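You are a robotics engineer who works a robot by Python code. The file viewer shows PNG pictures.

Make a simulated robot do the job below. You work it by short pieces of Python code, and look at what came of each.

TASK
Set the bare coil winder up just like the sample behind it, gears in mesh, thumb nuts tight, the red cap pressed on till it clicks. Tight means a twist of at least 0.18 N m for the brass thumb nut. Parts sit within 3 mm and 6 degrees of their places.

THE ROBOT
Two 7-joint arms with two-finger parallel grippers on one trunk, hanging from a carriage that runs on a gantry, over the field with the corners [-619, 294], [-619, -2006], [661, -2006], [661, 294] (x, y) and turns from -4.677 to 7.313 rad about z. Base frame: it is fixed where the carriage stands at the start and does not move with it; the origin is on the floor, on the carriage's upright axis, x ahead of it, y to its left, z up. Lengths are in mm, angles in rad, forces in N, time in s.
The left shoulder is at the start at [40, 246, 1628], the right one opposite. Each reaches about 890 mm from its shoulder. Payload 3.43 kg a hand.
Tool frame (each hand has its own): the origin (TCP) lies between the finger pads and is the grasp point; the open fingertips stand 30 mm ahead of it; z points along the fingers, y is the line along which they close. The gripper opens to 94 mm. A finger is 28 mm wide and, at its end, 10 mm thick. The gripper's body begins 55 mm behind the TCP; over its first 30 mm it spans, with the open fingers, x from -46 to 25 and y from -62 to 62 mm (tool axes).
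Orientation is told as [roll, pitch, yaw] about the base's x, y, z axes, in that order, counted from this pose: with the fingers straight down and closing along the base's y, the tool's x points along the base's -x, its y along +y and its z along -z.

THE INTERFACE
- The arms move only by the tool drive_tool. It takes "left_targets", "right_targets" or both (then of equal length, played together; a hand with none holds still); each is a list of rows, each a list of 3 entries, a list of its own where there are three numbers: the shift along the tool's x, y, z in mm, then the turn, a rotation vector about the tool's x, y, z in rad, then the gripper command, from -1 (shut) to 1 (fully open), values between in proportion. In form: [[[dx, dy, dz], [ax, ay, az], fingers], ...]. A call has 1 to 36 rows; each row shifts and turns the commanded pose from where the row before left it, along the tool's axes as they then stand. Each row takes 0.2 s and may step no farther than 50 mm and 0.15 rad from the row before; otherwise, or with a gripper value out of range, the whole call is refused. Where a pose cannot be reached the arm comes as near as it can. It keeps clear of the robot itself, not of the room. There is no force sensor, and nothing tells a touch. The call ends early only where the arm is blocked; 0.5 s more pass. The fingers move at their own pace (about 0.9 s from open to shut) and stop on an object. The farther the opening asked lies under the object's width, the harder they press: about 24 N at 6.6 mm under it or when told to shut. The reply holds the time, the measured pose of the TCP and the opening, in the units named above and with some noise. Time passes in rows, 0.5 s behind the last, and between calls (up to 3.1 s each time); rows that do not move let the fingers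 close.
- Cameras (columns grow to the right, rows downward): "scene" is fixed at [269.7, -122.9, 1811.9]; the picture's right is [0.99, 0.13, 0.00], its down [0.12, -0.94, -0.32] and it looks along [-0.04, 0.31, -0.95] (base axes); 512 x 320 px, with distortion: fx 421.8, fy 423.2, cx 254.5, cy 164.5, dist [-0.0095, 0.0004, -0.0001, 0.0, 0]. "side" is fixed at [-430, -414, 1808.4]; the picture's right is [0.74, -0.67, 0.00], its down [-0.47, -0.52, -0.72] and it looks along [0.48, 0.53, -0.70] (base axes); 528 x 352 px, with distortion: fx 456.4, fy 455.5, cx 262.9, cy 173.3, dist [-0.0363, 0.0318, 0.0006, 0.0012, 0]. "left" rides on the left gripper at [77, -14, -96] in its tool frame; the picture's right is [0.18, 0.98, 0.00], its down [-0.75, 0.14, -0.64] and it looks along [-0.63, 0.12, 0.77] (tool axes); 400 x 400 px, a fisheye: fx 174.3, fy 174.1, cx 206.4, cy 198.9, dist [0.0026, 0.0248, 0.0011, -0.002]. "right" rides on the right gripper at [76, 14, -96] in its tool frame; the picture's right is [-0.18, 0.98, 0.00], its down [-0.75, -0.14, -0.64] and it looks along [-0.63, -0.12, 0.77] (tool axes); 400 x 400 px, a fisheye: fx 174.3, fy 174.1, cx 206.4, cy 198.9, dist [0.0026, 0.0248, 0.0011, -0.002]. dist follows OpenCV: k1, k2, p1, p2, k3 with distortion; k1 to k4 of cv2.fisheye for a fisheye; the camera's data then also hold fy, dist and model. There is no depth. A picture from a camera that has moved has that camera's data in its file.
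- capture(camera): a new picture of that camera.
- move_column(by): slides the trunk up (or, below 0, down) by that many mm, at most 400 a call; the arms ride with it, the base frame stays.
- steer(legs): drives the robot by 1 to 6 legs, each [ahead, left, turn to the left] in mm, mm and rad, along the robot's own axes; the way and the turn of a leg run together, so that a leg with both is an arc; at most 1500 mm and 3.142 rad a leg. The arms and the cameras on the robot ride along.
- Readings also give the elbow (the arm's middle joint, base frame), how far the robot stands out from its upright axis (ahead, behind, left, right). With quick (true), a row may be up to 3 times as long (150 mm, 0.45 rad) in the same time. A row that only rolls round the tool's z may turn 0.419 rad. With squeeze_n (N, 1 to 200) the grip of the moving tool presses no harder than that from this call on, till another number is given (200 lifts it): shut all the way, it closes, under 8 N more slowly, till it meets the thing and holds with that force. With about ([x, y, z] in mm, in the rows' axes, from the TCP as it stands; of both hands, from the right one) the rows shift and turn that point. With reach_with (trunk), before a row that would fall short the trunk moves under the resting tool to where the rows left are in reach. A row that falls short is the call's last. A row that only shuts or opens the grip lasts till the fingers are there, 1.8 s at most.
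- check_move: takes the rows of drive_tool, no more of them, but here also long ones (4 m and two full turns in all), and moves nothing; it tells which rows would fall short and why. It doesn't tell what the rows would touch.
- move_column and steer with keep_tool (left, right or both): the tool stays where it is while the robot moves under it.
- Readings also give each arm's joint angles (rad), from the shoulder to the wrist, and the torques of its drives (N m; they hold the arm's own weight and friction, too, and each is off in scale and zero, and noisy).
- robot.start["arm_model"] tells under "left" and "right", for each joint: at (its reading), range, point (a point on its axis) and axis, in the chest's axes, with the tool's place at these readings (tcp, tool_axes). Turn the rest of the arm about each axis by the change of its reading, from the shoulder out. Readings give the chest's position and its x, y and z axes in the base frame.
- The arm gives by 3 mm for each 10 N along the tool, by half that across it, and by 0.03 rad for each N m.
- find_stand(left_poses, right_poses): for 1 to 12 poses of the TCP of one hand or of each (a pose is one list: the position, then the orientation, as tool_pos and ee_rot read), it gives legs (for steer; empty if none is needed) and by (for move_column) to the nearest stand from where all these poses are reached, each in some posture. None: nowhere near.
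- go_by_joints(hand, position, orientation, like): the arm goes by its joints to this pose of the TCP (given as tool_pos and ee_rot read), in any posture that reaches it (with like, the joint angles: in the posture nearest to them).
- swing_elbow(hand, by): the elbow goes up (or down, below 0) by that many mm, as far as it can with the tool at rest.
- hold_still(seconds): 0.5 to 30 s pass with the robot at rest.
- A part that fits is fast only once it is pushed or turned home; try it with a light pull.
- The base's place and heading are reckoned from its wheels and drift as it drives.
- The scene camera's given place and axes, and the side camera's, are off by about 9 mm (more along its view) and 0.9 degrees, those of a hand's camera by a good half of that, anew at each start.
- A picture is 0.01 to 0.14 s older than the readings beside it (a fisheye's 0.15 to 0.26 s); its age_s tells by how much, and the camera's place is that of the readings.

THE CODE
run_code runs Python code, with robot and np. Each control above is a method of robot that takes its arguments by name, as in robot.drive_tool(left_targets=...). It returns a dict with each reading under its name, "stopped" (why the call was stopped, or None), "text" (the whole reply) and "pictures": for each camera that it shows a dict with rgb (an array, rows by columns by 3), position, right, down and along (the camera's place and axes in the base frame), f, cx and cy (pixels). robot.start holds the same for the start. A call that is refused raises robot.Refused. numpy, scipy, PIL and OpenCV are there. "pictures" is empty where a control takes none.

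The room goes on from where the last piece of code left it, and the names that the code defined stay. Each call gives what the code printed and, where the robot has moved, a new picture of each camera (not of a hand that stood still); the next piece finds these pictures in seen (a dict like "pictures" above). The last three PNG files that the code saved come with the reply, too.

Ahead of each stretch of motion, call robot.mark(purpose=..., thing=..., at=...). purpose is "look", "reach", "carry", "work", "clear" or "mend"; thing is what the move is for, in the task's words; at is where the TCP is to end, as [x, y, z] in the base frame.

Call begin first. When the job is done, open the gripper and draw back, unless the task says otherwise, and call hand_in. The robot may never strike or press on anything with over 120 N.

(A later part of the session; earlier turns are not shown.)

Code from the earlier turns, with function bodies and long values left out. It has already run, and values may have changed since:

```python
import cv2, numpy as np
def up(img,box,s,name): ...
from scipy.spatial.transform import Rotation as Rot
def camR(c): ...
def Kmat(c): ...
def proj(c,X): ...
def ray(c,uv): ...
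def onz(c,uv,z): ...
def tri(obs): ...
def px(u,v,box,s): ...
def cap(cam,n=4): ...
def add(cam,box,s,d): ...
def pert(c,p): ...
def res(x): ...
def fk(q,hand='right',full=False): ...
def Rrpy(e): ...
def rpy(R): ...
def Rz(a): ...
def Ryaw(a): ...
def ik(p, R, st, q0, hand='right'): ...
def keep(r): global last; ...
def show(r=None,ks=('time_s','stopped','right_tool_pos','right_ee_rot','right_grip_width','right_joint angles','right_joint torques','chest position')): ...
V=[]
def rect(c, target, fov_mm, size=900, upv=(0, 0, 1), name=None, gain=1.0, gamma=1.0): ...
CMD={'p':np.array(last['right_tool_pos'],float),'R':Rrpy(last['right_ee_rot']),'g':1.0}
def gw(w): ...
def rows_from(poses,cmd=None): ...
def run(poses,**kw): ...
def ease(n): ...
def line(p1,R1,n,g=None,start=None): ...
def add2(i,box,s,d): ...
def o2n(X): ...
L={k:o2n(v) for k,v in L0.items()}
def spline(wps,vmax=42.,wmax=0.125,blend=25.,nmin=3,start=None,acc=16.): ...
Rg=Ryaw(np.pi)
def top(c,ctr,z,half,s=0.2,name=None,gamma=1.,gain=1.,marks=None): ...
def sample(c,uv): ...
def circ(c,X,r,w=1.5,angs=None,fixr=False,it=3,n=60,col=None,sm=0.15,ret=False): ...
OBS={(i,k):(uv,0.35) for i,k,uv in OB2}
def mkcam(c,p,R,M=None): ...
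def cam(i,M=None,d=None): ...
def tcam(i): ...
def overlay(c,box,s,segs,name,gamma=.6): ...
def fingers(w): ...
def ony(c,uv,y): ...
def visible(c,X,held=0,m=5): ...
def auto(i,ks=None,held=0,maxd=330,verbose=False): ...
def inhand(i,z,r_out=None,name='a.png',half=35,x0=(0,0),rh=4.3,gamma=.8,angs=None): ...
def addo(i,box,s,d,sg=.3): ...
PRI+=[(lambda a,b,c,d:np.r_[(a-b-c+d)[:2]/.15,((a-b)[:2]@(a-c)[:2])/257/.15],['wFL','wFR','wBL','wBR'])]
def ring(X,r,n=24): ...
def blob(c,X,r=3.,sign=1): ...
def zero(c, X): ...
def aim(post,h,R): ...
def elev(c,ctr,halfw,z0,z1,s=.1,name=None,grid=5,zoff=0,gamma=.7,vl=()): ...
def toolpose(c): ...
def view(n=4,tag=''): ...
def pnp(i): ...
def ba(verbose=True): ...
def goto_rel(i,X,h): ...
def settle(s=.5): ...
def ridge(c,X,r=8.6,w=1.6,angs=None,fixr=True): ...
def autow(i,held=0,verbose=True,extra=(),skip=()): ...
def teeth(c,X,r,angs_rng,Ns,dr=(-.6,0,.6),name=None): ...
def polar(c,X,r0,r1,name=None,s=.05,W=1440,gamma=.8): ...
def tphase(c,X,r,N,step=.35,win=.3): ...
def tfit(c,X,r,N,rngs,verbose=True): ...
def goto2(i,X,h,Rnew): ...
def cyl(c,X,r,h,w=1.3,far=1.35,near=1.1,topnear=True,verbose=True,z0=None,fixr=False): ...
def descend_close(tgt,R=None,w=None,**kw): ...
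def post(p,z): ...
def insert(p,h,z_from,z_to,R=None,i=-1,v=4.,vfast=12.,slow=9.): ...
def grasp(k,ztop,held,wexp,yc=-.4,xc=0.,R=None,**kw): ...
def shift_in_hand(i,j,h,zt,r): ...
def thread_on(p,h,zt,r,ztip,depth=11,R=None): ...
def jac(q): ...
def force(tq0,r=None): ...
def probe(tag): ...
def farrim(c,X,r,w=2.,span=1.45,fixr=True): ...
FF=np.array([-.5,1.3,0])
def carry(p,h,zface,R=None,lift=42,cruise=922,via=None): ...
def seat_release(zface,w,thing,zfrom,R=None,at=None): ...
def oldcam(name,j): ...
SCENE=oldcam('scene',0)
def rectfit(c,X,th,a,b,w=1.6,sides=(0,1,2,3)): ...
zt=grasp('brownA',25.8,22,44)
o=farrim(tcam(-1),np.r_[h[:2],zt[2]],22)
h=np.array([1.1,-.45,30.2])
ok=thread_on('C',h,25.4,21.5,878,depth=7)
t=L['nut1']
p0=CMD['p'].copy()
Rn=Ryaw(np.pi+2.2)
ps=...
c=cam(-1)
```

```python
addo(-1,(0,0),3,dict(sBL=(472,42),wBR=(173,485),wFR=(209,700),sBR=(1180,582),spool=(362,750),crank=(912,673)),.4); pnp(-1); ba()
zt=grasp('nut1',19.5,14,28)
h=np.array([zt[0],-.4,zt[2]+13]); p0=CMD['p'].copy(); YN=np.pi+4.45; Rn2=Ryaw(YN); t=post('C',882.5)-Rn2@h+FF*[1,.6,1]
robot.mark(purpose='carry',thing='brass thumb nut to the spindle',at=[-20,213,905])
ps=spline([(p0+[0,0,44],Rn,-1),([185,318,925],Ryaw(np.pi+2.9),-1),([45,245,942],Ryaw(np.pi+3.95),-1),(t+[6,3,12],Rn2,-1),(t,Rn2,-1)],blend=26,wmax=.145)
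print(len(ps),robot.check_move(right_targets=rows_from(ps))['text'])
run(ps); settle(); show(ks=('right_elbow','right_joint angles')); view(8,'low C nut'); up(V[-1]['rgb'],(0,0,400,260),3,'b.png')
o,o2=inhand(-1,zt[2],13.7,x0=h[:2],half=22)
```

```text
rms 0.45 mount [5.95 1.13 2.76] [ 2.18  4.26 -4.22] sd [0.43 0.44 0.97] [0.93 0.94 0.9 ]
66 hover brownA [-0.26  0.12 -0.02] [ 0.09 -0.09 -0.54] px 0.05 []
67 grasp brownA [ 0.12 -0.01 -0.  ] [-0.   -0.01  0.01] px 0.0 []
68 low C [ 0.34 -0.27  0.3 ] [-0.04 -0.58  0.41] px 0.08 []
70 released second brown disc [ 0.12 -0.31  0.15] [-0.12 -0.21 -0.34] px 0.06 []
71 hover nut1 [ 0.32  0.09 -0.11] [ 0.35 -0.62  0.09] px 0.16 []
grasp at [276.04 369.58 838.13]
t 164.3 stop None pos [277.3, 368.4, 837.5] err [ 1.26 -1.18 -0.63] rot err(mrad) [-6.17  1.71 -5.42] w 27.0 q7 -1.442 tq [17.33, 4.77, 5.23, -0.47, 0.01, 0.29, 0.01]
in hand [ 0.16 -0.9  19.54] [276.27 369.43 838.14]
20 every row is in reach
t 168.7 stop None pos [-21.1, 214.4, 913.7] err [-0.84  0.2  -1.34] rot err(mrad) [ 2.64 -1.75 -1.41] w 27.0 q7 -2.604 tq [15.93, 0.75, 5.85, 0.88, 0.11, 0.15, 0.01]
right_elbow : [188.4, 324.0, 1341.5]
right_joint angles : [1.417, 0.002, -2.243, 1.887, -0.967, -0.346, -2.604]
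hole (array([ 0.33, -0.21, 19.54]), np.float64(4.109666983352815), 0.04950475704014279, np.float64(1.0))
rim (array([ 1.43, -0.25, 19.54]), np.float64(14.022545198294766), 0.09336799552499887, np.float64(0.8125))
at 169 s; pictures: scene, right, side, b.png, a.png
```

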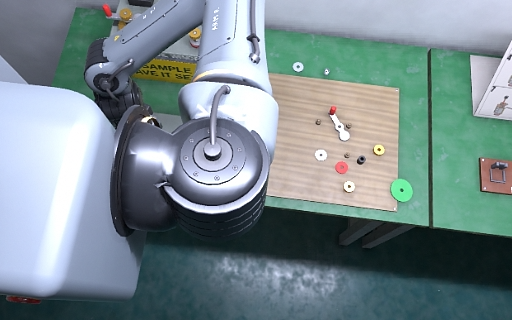

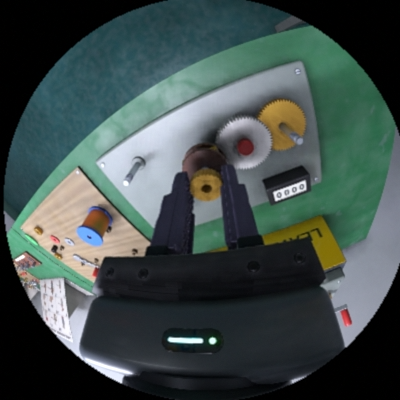

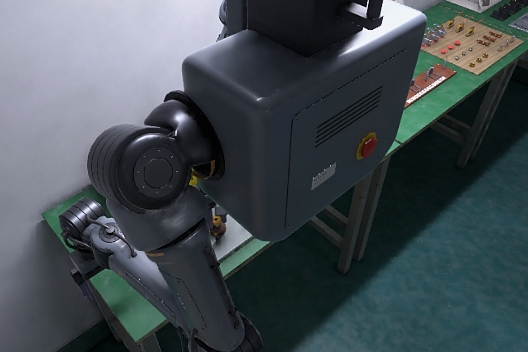

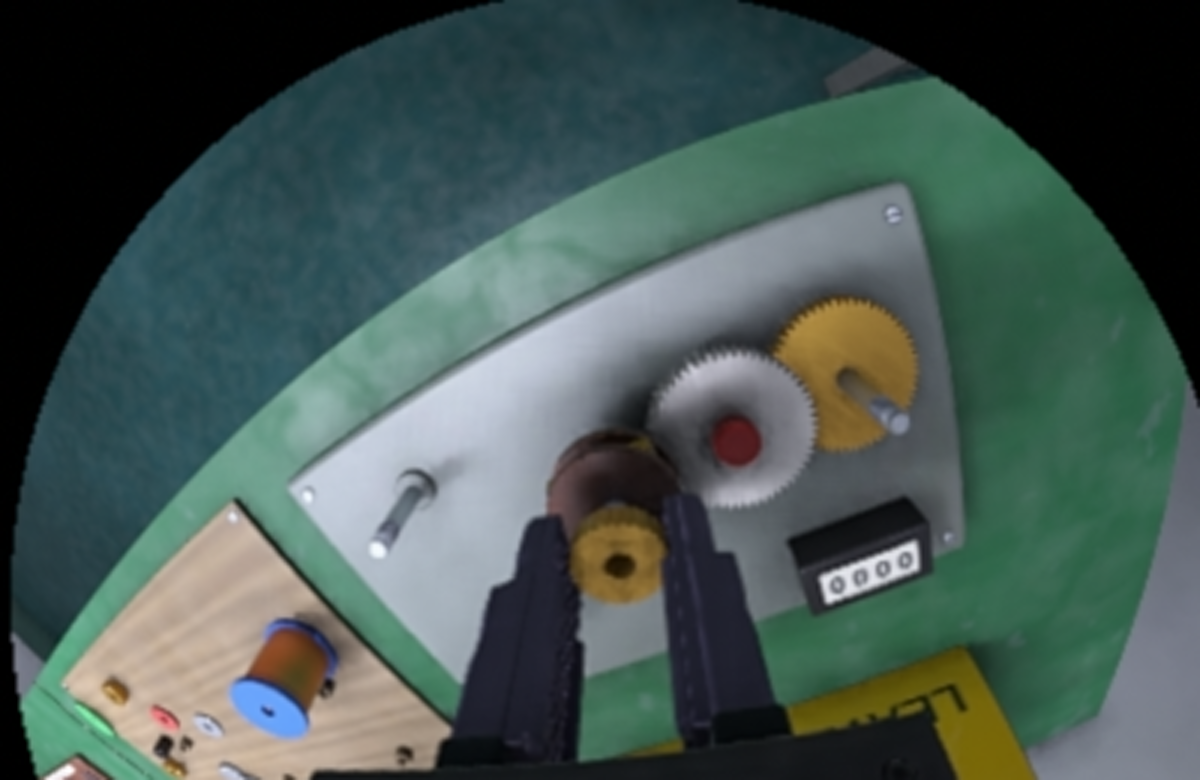

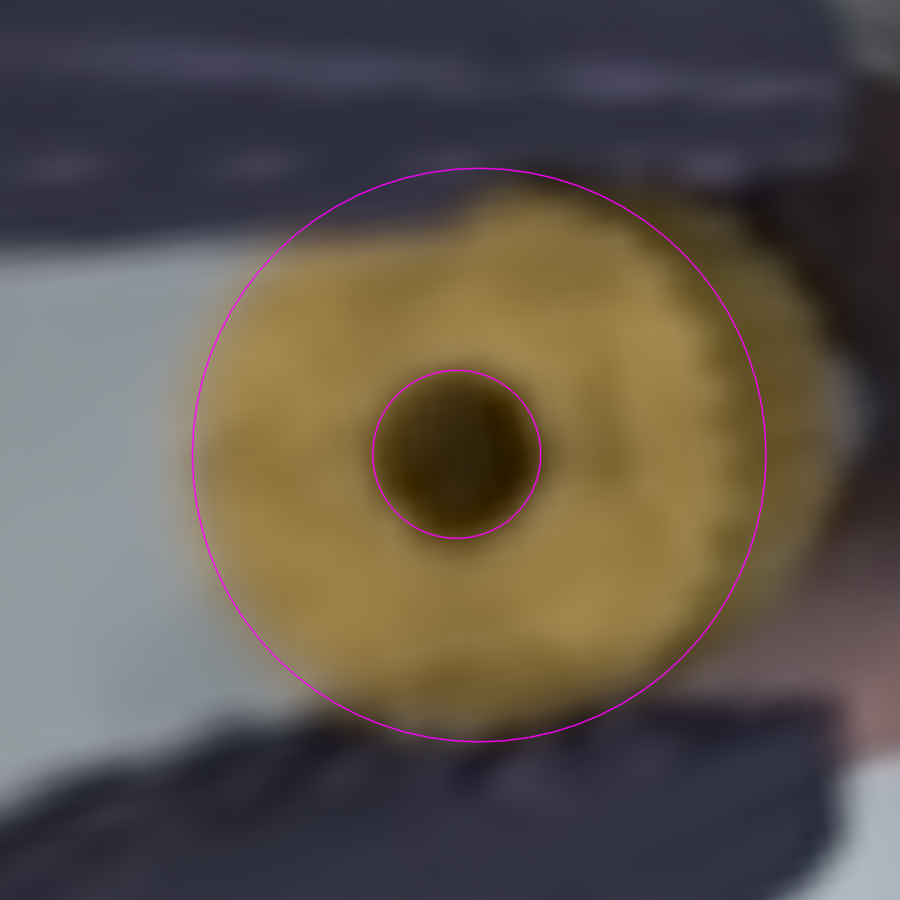

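```python
BARE=set('DE'); BAREC=set('DE')
def gears(i,which='AB',verbose=True):
    i=i%len(V); c=cam(i)
    for k,rr in (('Bg',27.8),('Ag',27.8)):
        if k[0] not in which: continue
        X=L[k].copy(); a=np.linspace(-np.pi,np.pi,120,endpoint=False); pts=X+np.c_[28*np.cos(a),28*np.sin(a),0*a]
        ok=np.array([visible(c,p,14,2) for p in pts])
        if k=='Ag': ok&=np.abs(a)>1.0
        else: ok&=np.abs(a)>.9
        if ok.sum()<50: continue
        for it in range(4):
            t=tphase(c,X,rr,56,step=.2); m=np.interp(t[:,0],a,ok.astype(float))>.99; t=t[m&(t[:,1]>2.5)]
            if len(t)<10: break
            w=np.sqrt(np.minimum(t[:,1],12)); p0=np.angle((w*np.exp(2j*np.pi*t[:,2])).sum())/2/np.pi; d=(t[:,2]-p0+.5)%1-.5
            A=np.c_[np.ones(len(t)),-np.sin(t[:,0])*56/2/np.pi/rr,np.cos(t[:,0])*56/2/np.pi/rr]; x=np.linalg.lstsq(A*w[:,None],d*w,rcond=None)[0]; X[:2]+=x[1:]
        else:
            sd=np.std(d-A@x)
            if verbose: print(k,X-L[k],'phase',round(p0+x[0],3),round(sd,3),len(t))
            if sd<.05: OBS[i,k]=(proj(c,X)[0],.3)
PRI.append(((lambda a,b:(a-b)[:2]/.3),['Bg','Bb']))
autow(-1,held=14); gears(-1); gears(36,'B'); ba(); c=cam(-1)
print(L['Cb'],L['Bg'],L['Ag']); o,_=inhand(-1,19.54,None,x0=h[:2],half=22,name=None)
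h=np.r_[o[0][:2],32.5]; print('to go',post('C',882.5)-(c['tp']+c['tR']@h))
```

```text
[('Eb', [-0.0, 0.2]), ('wFL', [0.2, -0.2]), ('wFR', [0.0, 0.4]), ('wBL', [0.1, -0.6]), ('z0', [-0.0, 0.0]), ('z1', [-0.1, 0.0]), ('z2', [-0.0, 0.1]), ('z3', [-0.0, 0.0])]
Bg [-0.52 -0.41  0.  ] phase -0.485 0.025 22
Ag [ 0.   -0.07  0.  ] phase 0.028 0.01 16
Bg [-0.05 -0.06  0.  ] phase -0.458 0.014 22
rms 0.46 mount [6.11 1.12 2.77] [ 1.82  4.1  -4.27] sd [0.37 0.37 0.95] [0.88 0.92 0.89]
67 grasp brownA [ 0.08 -0.   -0.  ] [-0.   -0.01  0.01] px 0.0 []
68 low C [ 0.35 -0.26  0.29] [-0.04 -0.59  0.5 ] px 0.08 []
70 released second brown disc [ 0.13 -0.31  0.15] [-0.12 -0.21 -0.25] px 0.06 []
71 hover nut1 [ 0.46 -0.08 -0.11] [ 0.21 -0.44  0.2 ] px 0.15 []
73 low C nut [-0.46 -0.07 -1.16] [ 0.56  1.34 -2.14] px 0.15 []
[-19.26 213.11 822.65] [-63.5  213.09 845.71] [-109.3   212.76  835.03]
hole (array([ 0.48, -0.17, 19.54]), np.float64(4.109116982766127), 0.04950545444739518, np.float64(1.0))
to go [ 1.87 -0.5   1.29]
at 169 s; pictures: none, as the robot has not moved
```

```python
tq0=V[-1]['tq'].copy(); i0=len(V)-1; R=CMD['R']
t=goto2(-1,post('C',882.5),h,R)
def nprobe(tag,gear=True):
    c=view(3,tag); autow(-1,held=14,verbose=False)
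    if gear: gears(-1,verbose=False); pnp(-1)
    c=cam(-1); f=force(tq0); fz=c['tp']+c['tR']@h
    print('   cmd z %.2f'%(CMD['p'][2]),'face',fz,'F',f[:3],'tq7',last['right_joint torques'][6],'shift',shift_in_hand(i0,len(V)-1,h,h[2]-13,13.5)[1]); return fz,f
run([(t+[0,0,z],R,-1) for z in (-1,-3.5,-5.5,-7)]); fz,f=nprobe('nut step')
while f[2]>-3.5 and fz[2]>866.5:
    run([(CMD['p']+[0,0,-2],R,-1)]); fz,f=nprobe('nut step')
inhand(-1,19.54,None,x0=h[:2],half=22);
```

```text
t 170.3 stop None pos [-18.7, 213.4, 909.2] err [-0.31 -0.3  -0.13] rot err(mrad) [ 2.64 -1.75 -1.41] w 27.0 q7 -2.613 tq [15.63, -0.01, 5.46, 0.32, 0.0, 0.21, 0.01]
   cmd z 909.33 face [-18.54 212.96 877.9 ] F [-0.9  -0.04 -3.46] tq7 0.01 shift 0.0
t 170.7 stop None pos [-18.2, 213.5, 907.7] err [ 0.19 -0.2   0.37] rot err(mrad) [ 1.67 -1.49 -1.41] w 27.0 q7 -2.618 tq [15.9, -0.21, 5.86, 0.56, -0.07, 0.23, 0.06]
   cmd z 907.33 face [-18.65 213.07 875.71] F [-0.75 -0.32 -1.35] tq7 0.06 shift 0.0
t 171.2 stop None pos [-18.6, 213.3, 904.2] err [-0.21 -0.4  -1.13] rot err(mrad) [ 2.64 -1.75 -1.41] w 27.0 q7 -2.621 tq [15.69, 0.21, 5.44, 0.77, 0.04, 0.23, 0.01]
   cmd z 905.33 face [-18.72 212.9  873.57] F [-0.38 -0.69 -2.66] tq7 0.01 shift 0.0
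t 171.7 stop None pos [-19.2, 212.7, 903.7] err [-0.81 -1.    0.37] rot err(mrad) [ 1.93 -0.52 -3.41] w 27.0 q7 -2.623 tq [15.3, 1.76, 4.25, 0.37, -0.52, 0.29, -0.02]
   cmd z 903.33 face [-19.14 213.13 871.41] F [ 1.72  0.08 -4.35] tq7 -0.02 shift 0.0
hole (array([ 0.55, -0.12, 19.54]), np.float64(4.150800794440271), 0.050251862399410166, np.float64(1.0))
at 172 s; pictures: scene, right, side, a.png
```

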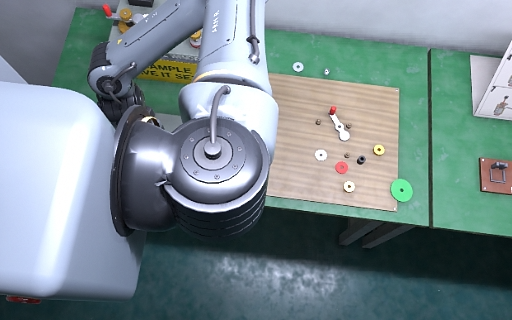

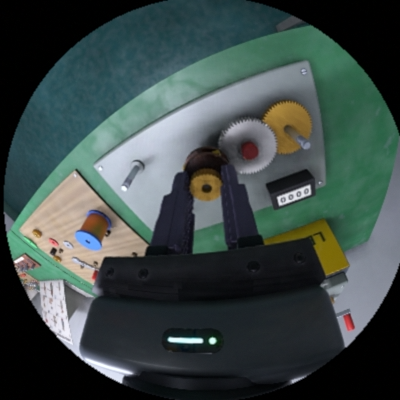

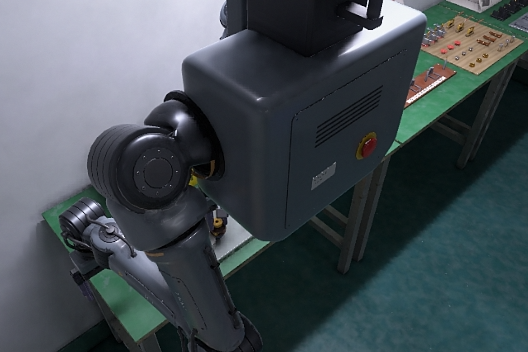

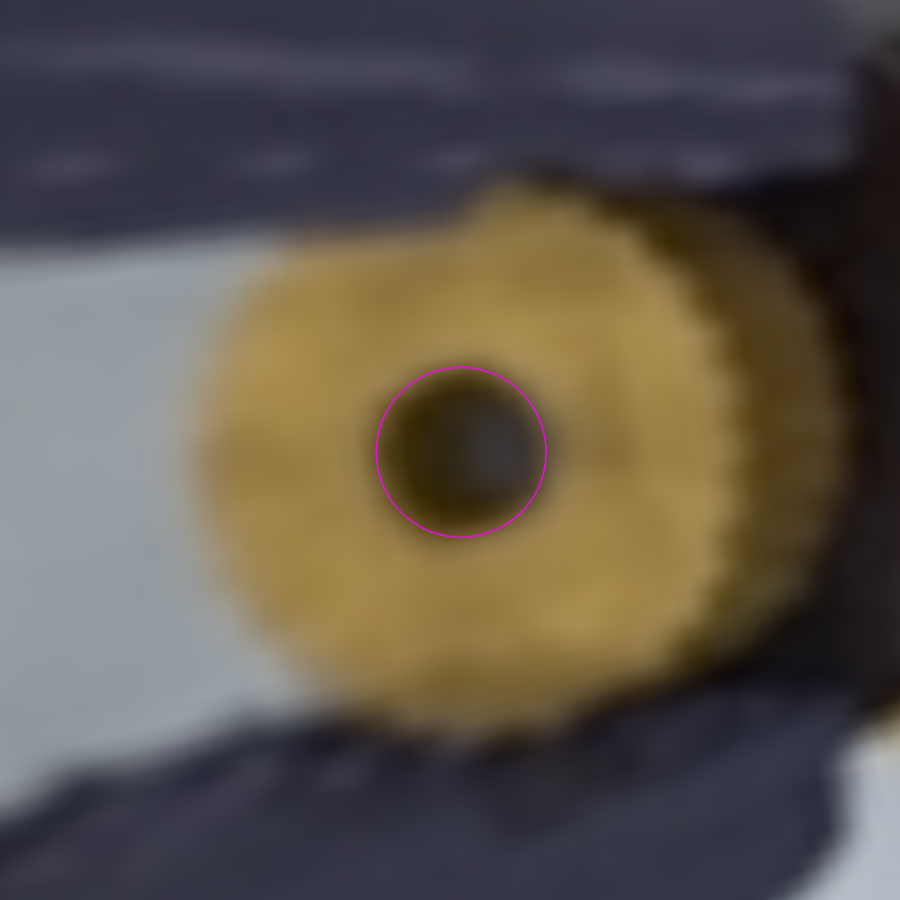

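```python
zprev=fz[2]
for k in range(4):
    run([(CMD['p']+[-.25 if k==0 else 0,0,-1.6],R,-1)]); fz,f=nprobe('nut step')
    if zprev-fz[2]<.8: break
    zprev=fz[2]
```

```text
t 172.1 stop None pos [-19.3, 212.7, 903.6] err [-0.66 -1.    1.87] rot err(mrad) [ 1.67 -1.49 -3.41] w 27.0 q7 -2.623 tq [14.49, 0.93, 4.66, -0.12, 0.1, 0.0, -0.03]
   cmd z 901.73 face [-19.21 213.18 871.4 ] F [-1.03  0.07 -8.11] tq7 -0.03 shift 0.0
at 172 s; pictures: scene, side
```

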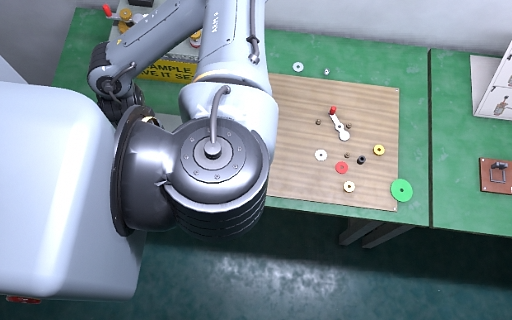

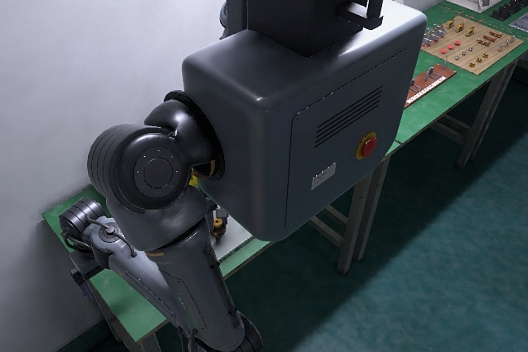

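```python
def turn(a,dz,h,step=.3,g=-1):
    n=max(1,int(np.ceil(abs(a)/step-1e-9))); about=[float(x) for x in h]
    def attempt(n,withz):
        rows=[[[0,0,(dz/n if withz else 0)],[0,0,a/n],g] for k in range(n)]
        return robot.drive_tool(right_targets=rows,about=about)
    try: r=attempt(n,dz!=0)
    except robot.Refused as e:
        print('refused:',e); n=int(np.ceil(abs(a)/.149)); r=attempt(n,dz!=0)
    keep(r); P_=CMD['p']+CMD['R']@np.array(about)+CMD['R']@[0,0,dz]; CMD['R']=CMD['R']@Rot.from_rotvec([0,0,a]).as_matrix(); CMD['p']=P_-CMD['R']@np.array(about); CMD['g']=g
    er=Rot.from_matrix(Rrpy(r['right_ee_rot'])@CMD['R'].T).as_rotvec()
    print('t',r['time_s'],'stop',r['stopped'],'err',np.array(r['right_tool_pos'])-CMD['p'],'rot err',er*1000,'w',r['right_grip_width'],'q',r['right_joint angles'],'tq',r['right_joint torques'])
    return r
robot.mark(purpose='work',thing='brass thumb nut on the spindle: screw down tight',at=[-19,213,898])
turn(1.5,.6,h); fz,f=nprobe('turn C')
up(V[-1]['rgb'],(100,90,320,250),6,'a.png')
```

```text
t 173.5 stop None err [-0.7  -0.96  2.17] rot err [-1.4   3.32  6.6 ] w 27.0 q [1.201, 0.143, -2.028, 1.84, -1.164, -0.483, -1.267] tq [13.92, 1.46, 4.49, 0.41, -0.22, -0.14, 0.07]
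   cmd z 901.13 face [-19.79 212.89 870.44] F [ 0.44 -1.59 -5.75] tq7 0.07 shift 1.0
at 173 s; pictures: scene, right, side, a.png
```

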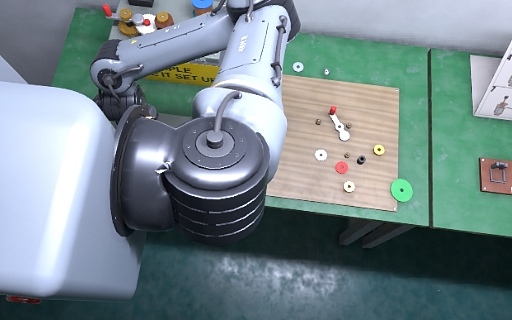

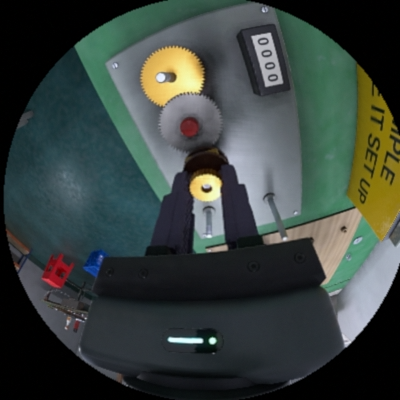

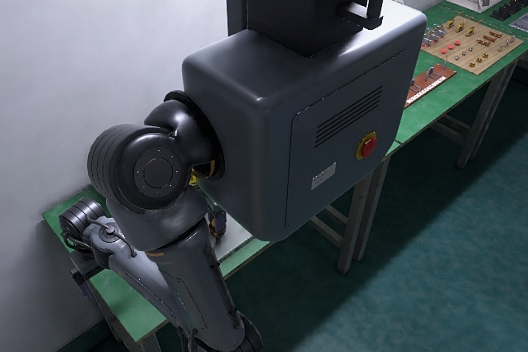

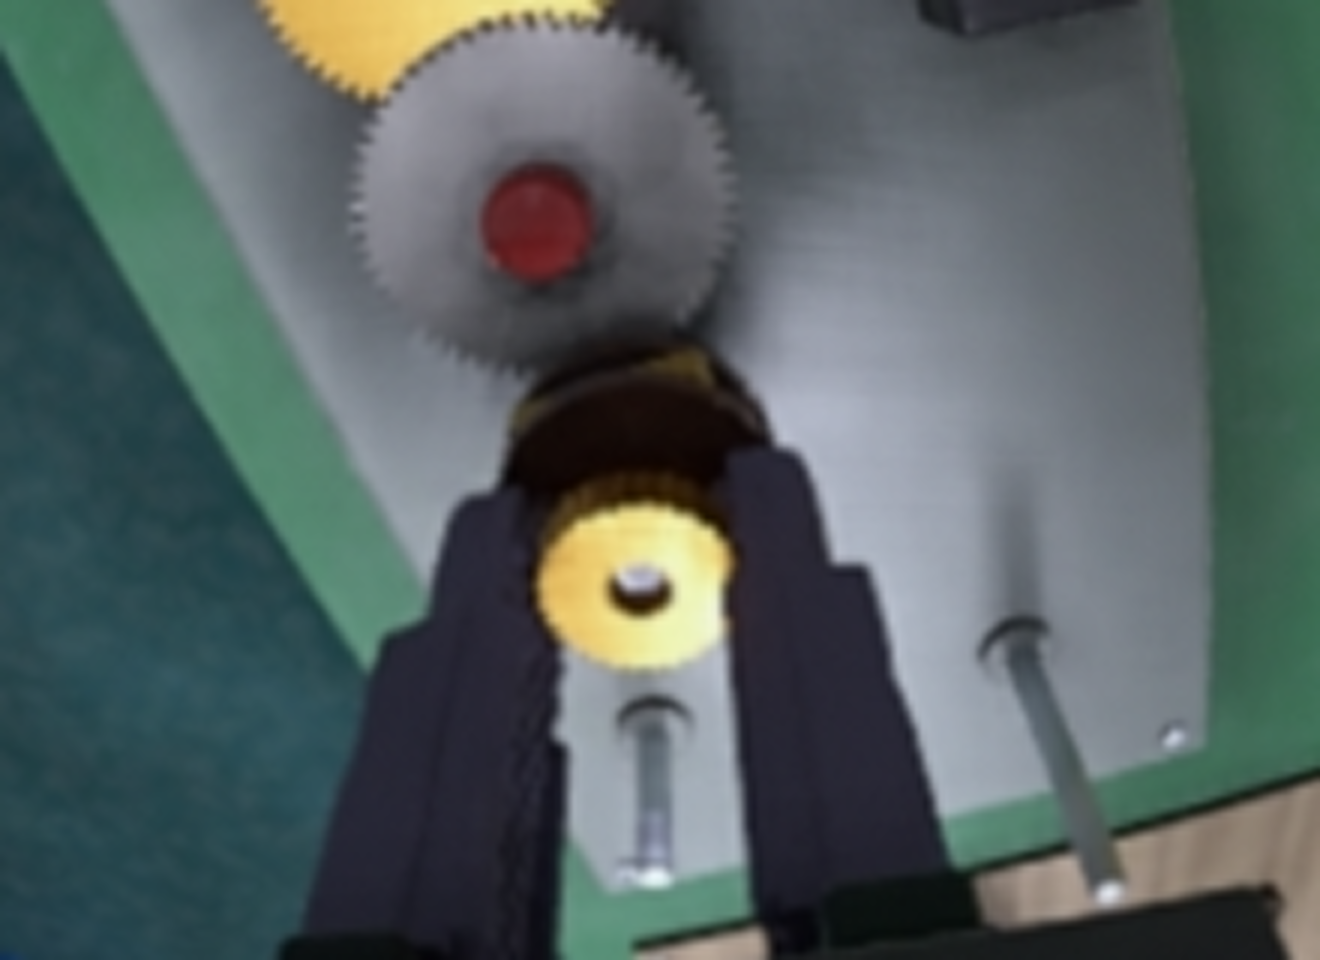

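```python
turn(2.1,.8,h,step=.35); fz,f=nprobe('turn C')
if last['right_joint torques'][6]<.2:
    a=min(2.1,2.85-last['right_joint angles'][6]); print(a)
    turn(a,.9*a/2.1,h,step=.35); fz,f=nprobe('turn C')
up(V[-1]['rgb'],(100,90,320,250),6,'a.png')
```

```text
t 175.2 stop None err [ 0.09 -0.32  2.87] rot err [ 1.23  2.91 -0.41] w 27.0 q [1.105, 0.182, -1.927, 1.819, -1.25, -0.552, 0.791] tq [13.35, -0.25, 4.31, 0.7, -0.21, 0.18, -0.01]
   cmd z 900.33 face [-19.23 213.13 870.73] F [-0.49 -2.92 -5.55] tq7 -0.01 shift -3.5
2.059
t 176.8 stop None err [ 0.23 -0.38  3.05] rot err [-1.64  1.52  1.41] w 27.0 q [1.047, 0.202, -1.857, 1.801, -1.302, -0.585, 2.813] tq [13.6, -0.68, 5.07, 0.59, 0.56, 0.01, 0.08]
   cmd z 899.45 face [-18.95 212.49 870.35] F [-3.17 -2.2  -6.71] tq7 0.08 shift 5.0
at 177 s; pictures: scene, right, side, a.png
```

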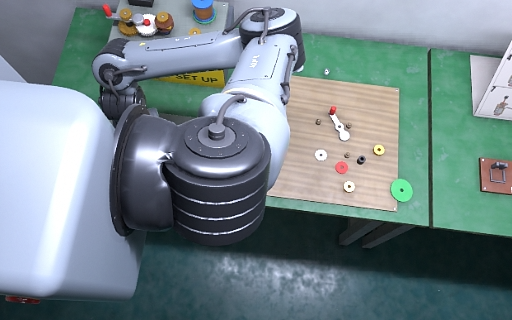

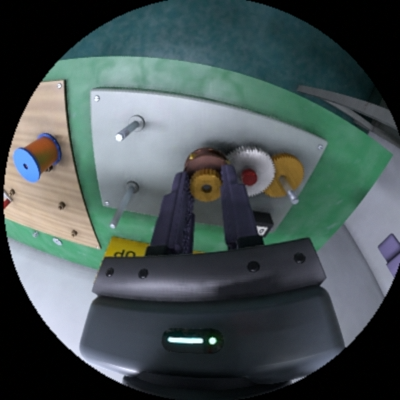

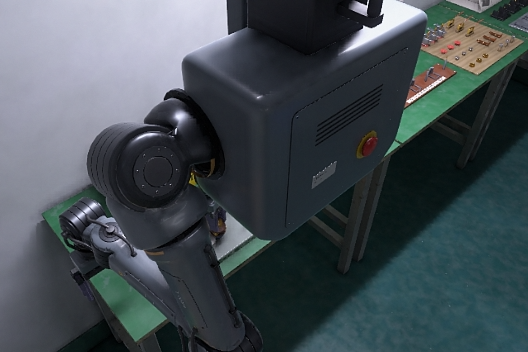

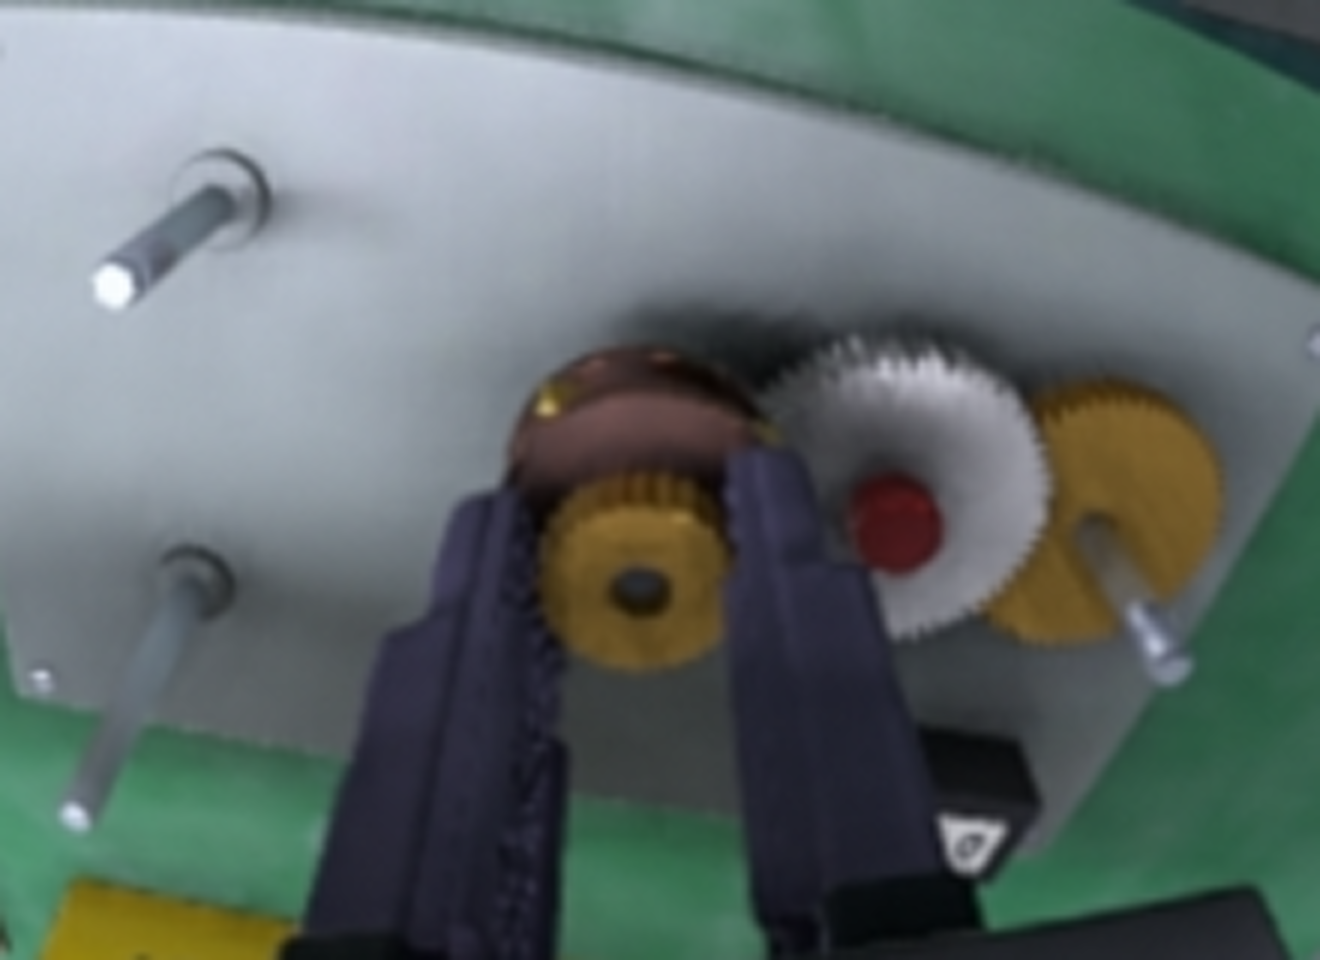

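```python
def rows_about(seq,h):
    """seq of (dz, angle, grip) about tool point h"""
    about=[float(x) for x in h]; rows=[[[0,0,float(dz)],[0,0,float(a)],float(g)] for dz,a,g in seq]
    r=keep(robot.drive_tool(right_targets=rows,about=about))
    P_=CMD['p']+CMD['R']@np.array(about)+CMD['R']@[0,0,sum(s[0] for s in seq)]; CMD['R']=CMD['R']@Rot.from_rotvec([0,0,sum(s[1] for s in seq)]).as_matrix(); CMD['p']=P_-CMD['R']@np.array(about); CMD['g']=seq[-1][2]
    er=Rot.from_matrix(Rrpy(r['right_ee_rot'])@CMD['R'].T).as_rotvec()
    print('t',r['time_s'],'stop',r['stopped'],'pos',r['right_tool_pos'],'err',np.array(r['right_tool_pos'])-CMD['p'],'rot err',er*1000,'w',r['right_grip_width'],'q',r['right_joint angles'][4:],'tq',r['right_joint torques'])
    return r
def prof(a,vmax=.4):
    n=2
    while True:
        v=np.minimum(vmax,np.minimum((np.arange(n)+.7)*.25,(n-np.arange(n)-.3)*.25))
        if v.sum()>=abs(a): return v/v.sum()*a
        n+=1
def unwind(a,h,dz=0.,w=37):
    rows_about([(dz,0,gw(w))] if dz==0 else [(dz,0,-1),(0,0,gw(w))],h) if False else None
    seq=([(dz,0,-1)] if dz else [])+[(0,0,gw(w))]+[(0,x,gw(w)) for x in prof(-a)]
    return rows_about(seq,h)
def stroke(a,h,lead=1.25/(2*np.pi),close=False,vmax=.38):
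    seq=([(0,0,-1)] if close else [])+[(x*lead,x,-1) for x in prof(a,vmax)]
    return rows_about(seq,h)
unwind(5.75,h,dz=-2.6); fz,f=nprobe('unwound C'); c=cam(-1)
o=circ(c,post('C',883.3),13.7,angs=np.arctan2(*(L['Cb']-c['position'])[[1,0]])+np.linspace(-1.3,1.3,50),fixr=True); print(o)
up(V[-1]['rgb'],(100,90,320,250),6,'a.png')
```

```text
t 181.3 stop None pos [-18.9, 212.1, 903.9] err [-0.21 -1.59  1.85] rot err [-0.99  0.17 -0.41] w 36.7 q [-0.874, -0.321, -2.686] tq [15.91, 0.76, 5.43, 0.32, 0.1, 0.23, 0.0]
   cmd z 902.05 face [-18.58 212.9  869.71] F [-0.55  0.38 -3.53] tq7 0.0 shift -0.5
(array([-19.42, 212.13, 883.3 ]), 13.7, 0.10445808427519727, np.float64(1.0))
at 181 s; pictures: scene, right, side, a.png
```

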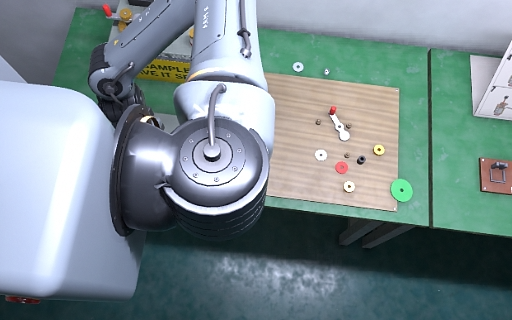

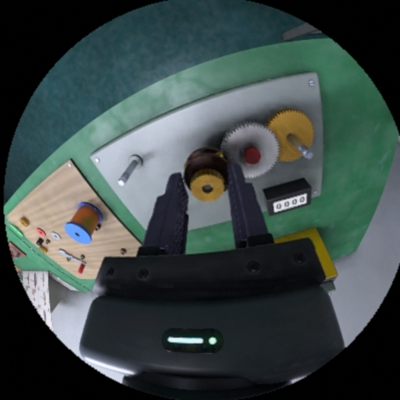

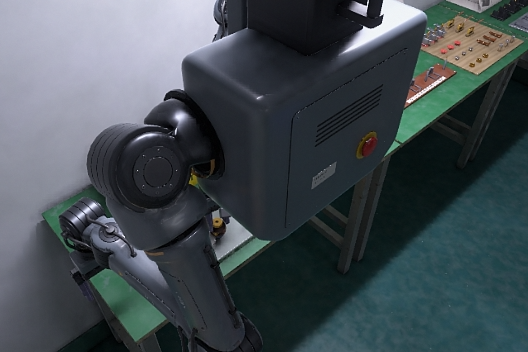

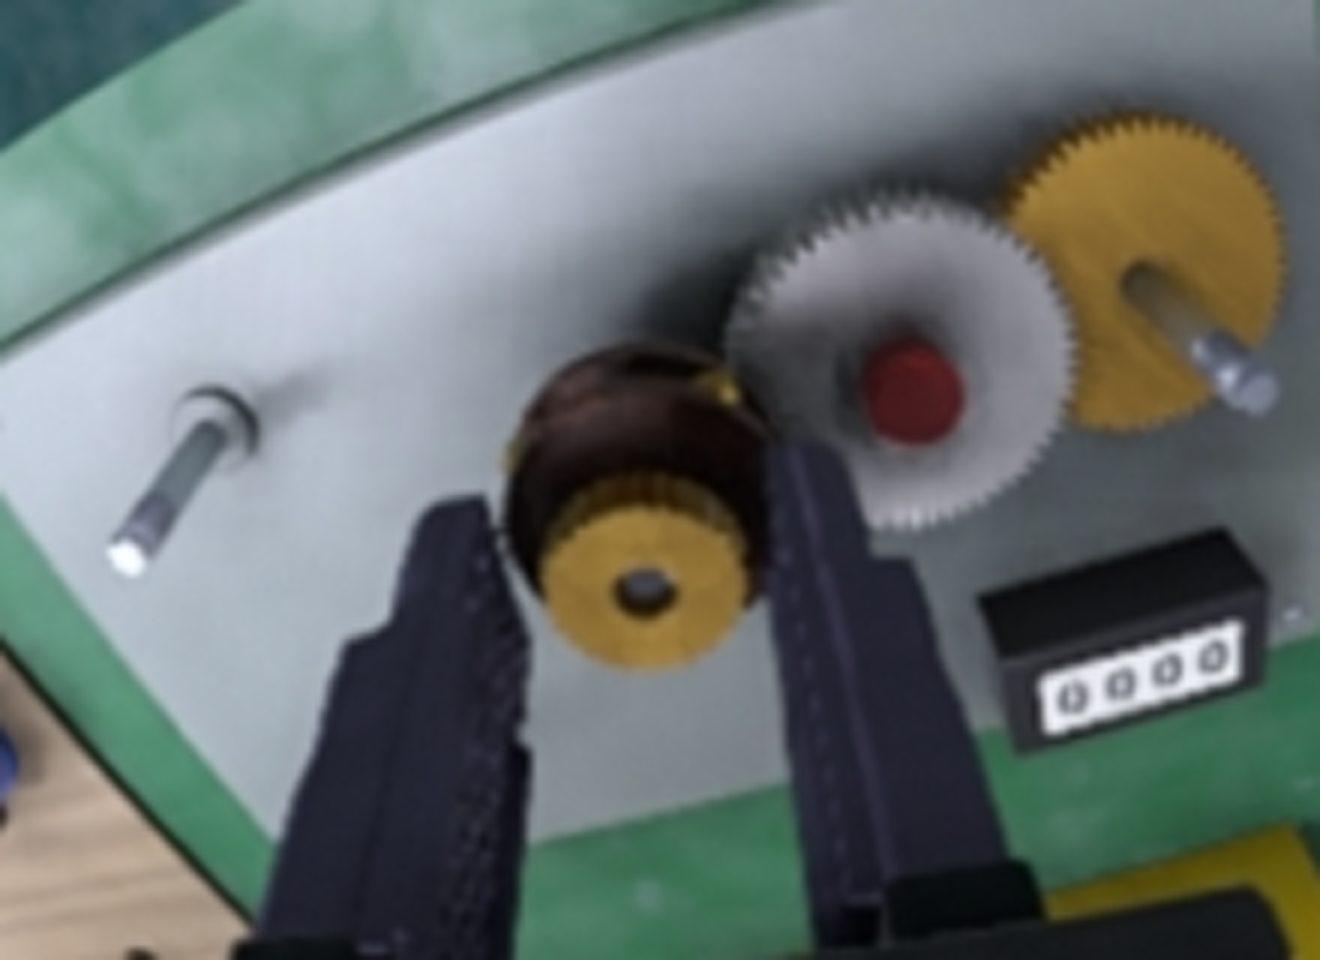

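```python
stroke(2.9,h,close=True)
if last['right_joint torques'][6]<.17:
    stroke(2.88-last['right_joint angles'][6],h)
fz,f=nprobe('turn C'); up(V[-1]['rgb'],(100,90,320,250),6,'a.png')
```

```text
t 184.1 stop None pos [-19.3, 211.6, 903.4] err [-0.9  -1.13  1.93] rot err [ 3.78  3.27 -2.4 ] w 27.0 q [-1.23, -0.545, 0.005] tq [14.61, 0.73, 5.35, 1.83, -1.17, 0.51, 0.03]
t 186.2 stop None pos [-18.8, 212.6, 900.9] err [ 0.12 -0.99  0.  ] rot err [2.5  1.94 3.41] w 26.9 q [-1.286, -0.581, 2.847] tq [14.95, 0.0, 5.35, 1.52, -1.04, 0.15, 0.09]
   cmd z 900.90 face [-18.7  212.85 868.69] F [ 2.79 -3.1   3.25] tq7 0.09 shift 0.5
at 186 s; pictures: scene, right, side, a.png
```

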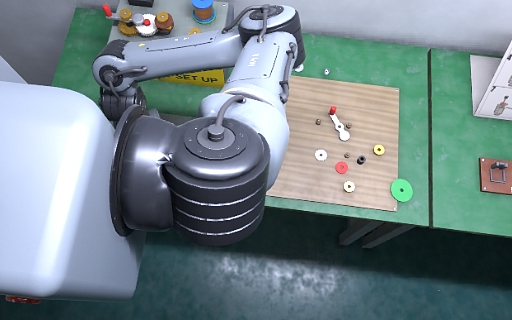

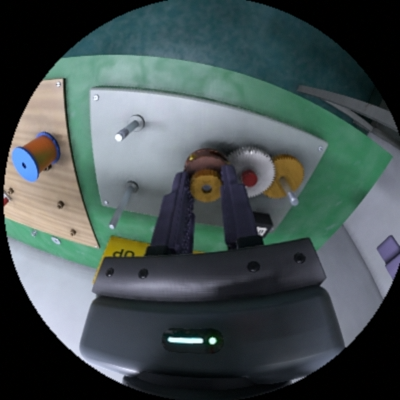

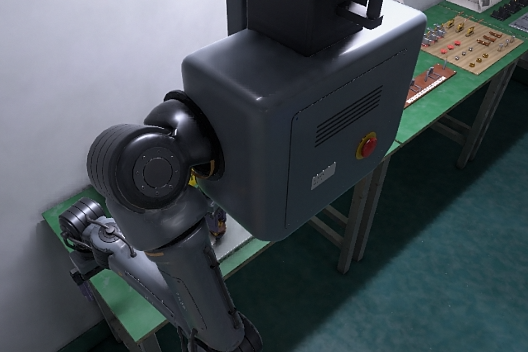

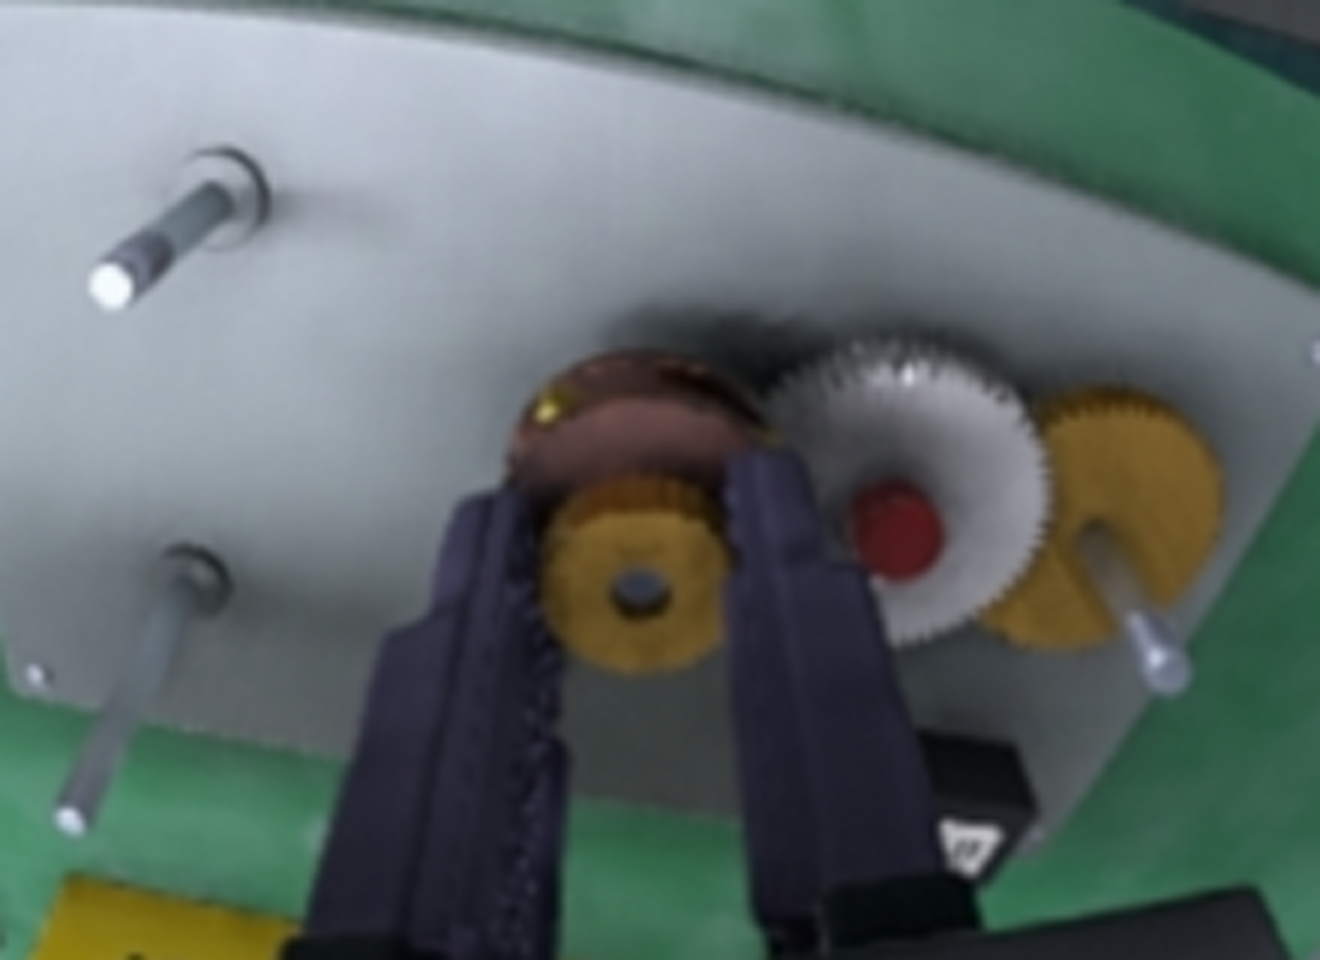

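```python
def nudge_open(d,w=37):
    run([(CMD['p']+np.array(d,float),CMD['R'],gw(w))])
def unwind2(a,h,d=(0,0,0),w=37):
    # open (easing the hand by d), then wind back
    sh=CMD['R'].T@np.array(d,float); about=[float(x) for x in h]
    rows=[[[float(x) for x in sh],[0,0,0],gw(w)]]+([[[0,0,0],[0,0,0],gw(w)]] if np.any(sh) else [])+[[[0,0,0],[0,0,float(x)],gw(w)] for x in prof(-a)]
    r=keep(robot.drive_tool(right_targets=rows,about=about))
    P_=CMD['p']+CMD['R']@np.array(about)+np.array(d,float); CMD['R']=CMD['R']@Rot.from_rotvec([0,0,-a]).as_matrix(); CMD['p']=P_-CMD['R']@np.array(about); CMD['g']=gw(w)
    print('t',r['time_s'],'stop',r['stopped'],'pos',r['right_tool_pos'],'w',r['right_grip_width'],'q',r['right_joint angles'][4:],'tq',r['right_joint torques'])
unwind2(5.95,h,d=(-.5,.2,0))
stroke(3.0,h,close=True)
if last['right_joint torques'][6]<.17:
    stroke(2.88-last['right_joint angles'][6],h)
fz,f=nprobe('turn C')
```

```text
t 191.0 stop None pos [-19.1, 212.5, 901.1] w 36.9 q [-0.864, -0.314, -2.854] tq [16.29, 1.36, 5.13, 0.58, 0.07, 0.14, -0.02]
t 193.8 stop None pos [-19.1, 212.4, 900.7] err [-0.23 -0.54  0.4 ] rot err [-2.41  2.68 -2.41] w 26.6 q [-1.236, -0.543, -0.079] tq [14.58, 0.23, 5.94, 1.07, -0.12, 0.04, 0.07]
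t 195.9 stop None pos [-20.1, 213.4, 901.2] err [-0.69 -0.39  1.49] rot err [-0.03  3.16  4.41] w 26.6 q [-1.306, -0.595, 2.838] tq [14.48, -0.58, 6.54, 2.28, -0.05, 0.11, 0.09]
   cmd z 899.71 face [-19.54 213.53 867.21] F [-0.57 -3.64  3.01] tq7 0.09 shift 1.25
at 196 s; pictures: scene, side
```

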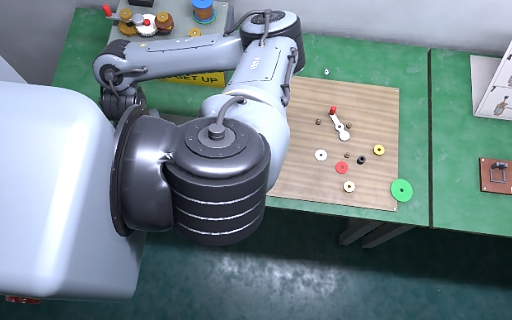

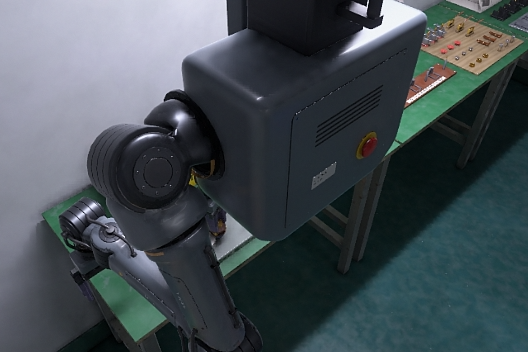

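```python
def tighten(h,total,seg=1.5,thr=.2,close=True,lead=1.4/(2*np.pi)):
    done=0
    while done<total-1e-6:
        room=2.9-last['right_joint angles'][6]
        if room<.12: break
        a=min(seg,total-done,room); 
        if room-a<.35 and total-done>=room: a=room
        stroke(a,h,close=close and done==0,lead=lead); done+=a
        if last['right_joint torques'][6]>thr or last['stopped']: return done,True
    return done,False
unwind2(5.95,h,d=(0,0,-.3))
print(tighten(h,6.2))
fz,f=nprobe('turn C'); up(V[-1]['rgb'],(100,90,320,250),6,'a.png')
```

```text
t 200.5 stop None pos [-19.0, 212.5, 898.8] w 37.2 q [-0.824, -0.305, -2.843] tq [16.22, 1.56, 5.15, -0.12, 0.08, 0.3, 0.03]
t 202.8 stop None pos [-17.6, 213.2, 898.4] err [ 1.04 -0.39 -0.68] rot err [0.   0.   2.59] w 26.3 q [-1.07, -0.443, -1.496] tq [16.12, -0.65, 6.07, 0.89, -0.18, 0.0, 0.03]
t 204.5 stop None pos [-18.3, 211.4, 897.9] err [ 0.57 -1.54 -0.84] rot err [ 0.14 -0.99  0.59] w 26.3 q [-1.265, -0.572, -0.096] tq [15.03, -0.23, 6.23, 1.7, -0.09, 0.0, 0.06]
t 206.0 stop None pos [-19.8, 211.9, 898.3] err [-0.26 -1.23 -0.11] rot err [-3.14  0.35  5.59] w 26.3 q [-1.25, -0.56, 1.405] tq [14.69, 0.74, 5.63, 1.3, -0.98, 0.24, 0.07]
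t 207.5 stop None pos [-18.9, 212.5, 897.8] err [ 0.5  -1.3  -0.28] rot err [3.56 2.09 6.41] w 26.3 q [-1.285, -0.593, 2.875] tq [14.73, -0.73, 6.15, 1.95, -0.25, 0.27, 0.1]
(5.995, False)
   cmd z 898.08 face [-19.15 213.18 865.59] F [-0.06 -3.35  2.68] tq7 0.1 shift 0.25
at 207 s; pictures: scene, side, a.png
```

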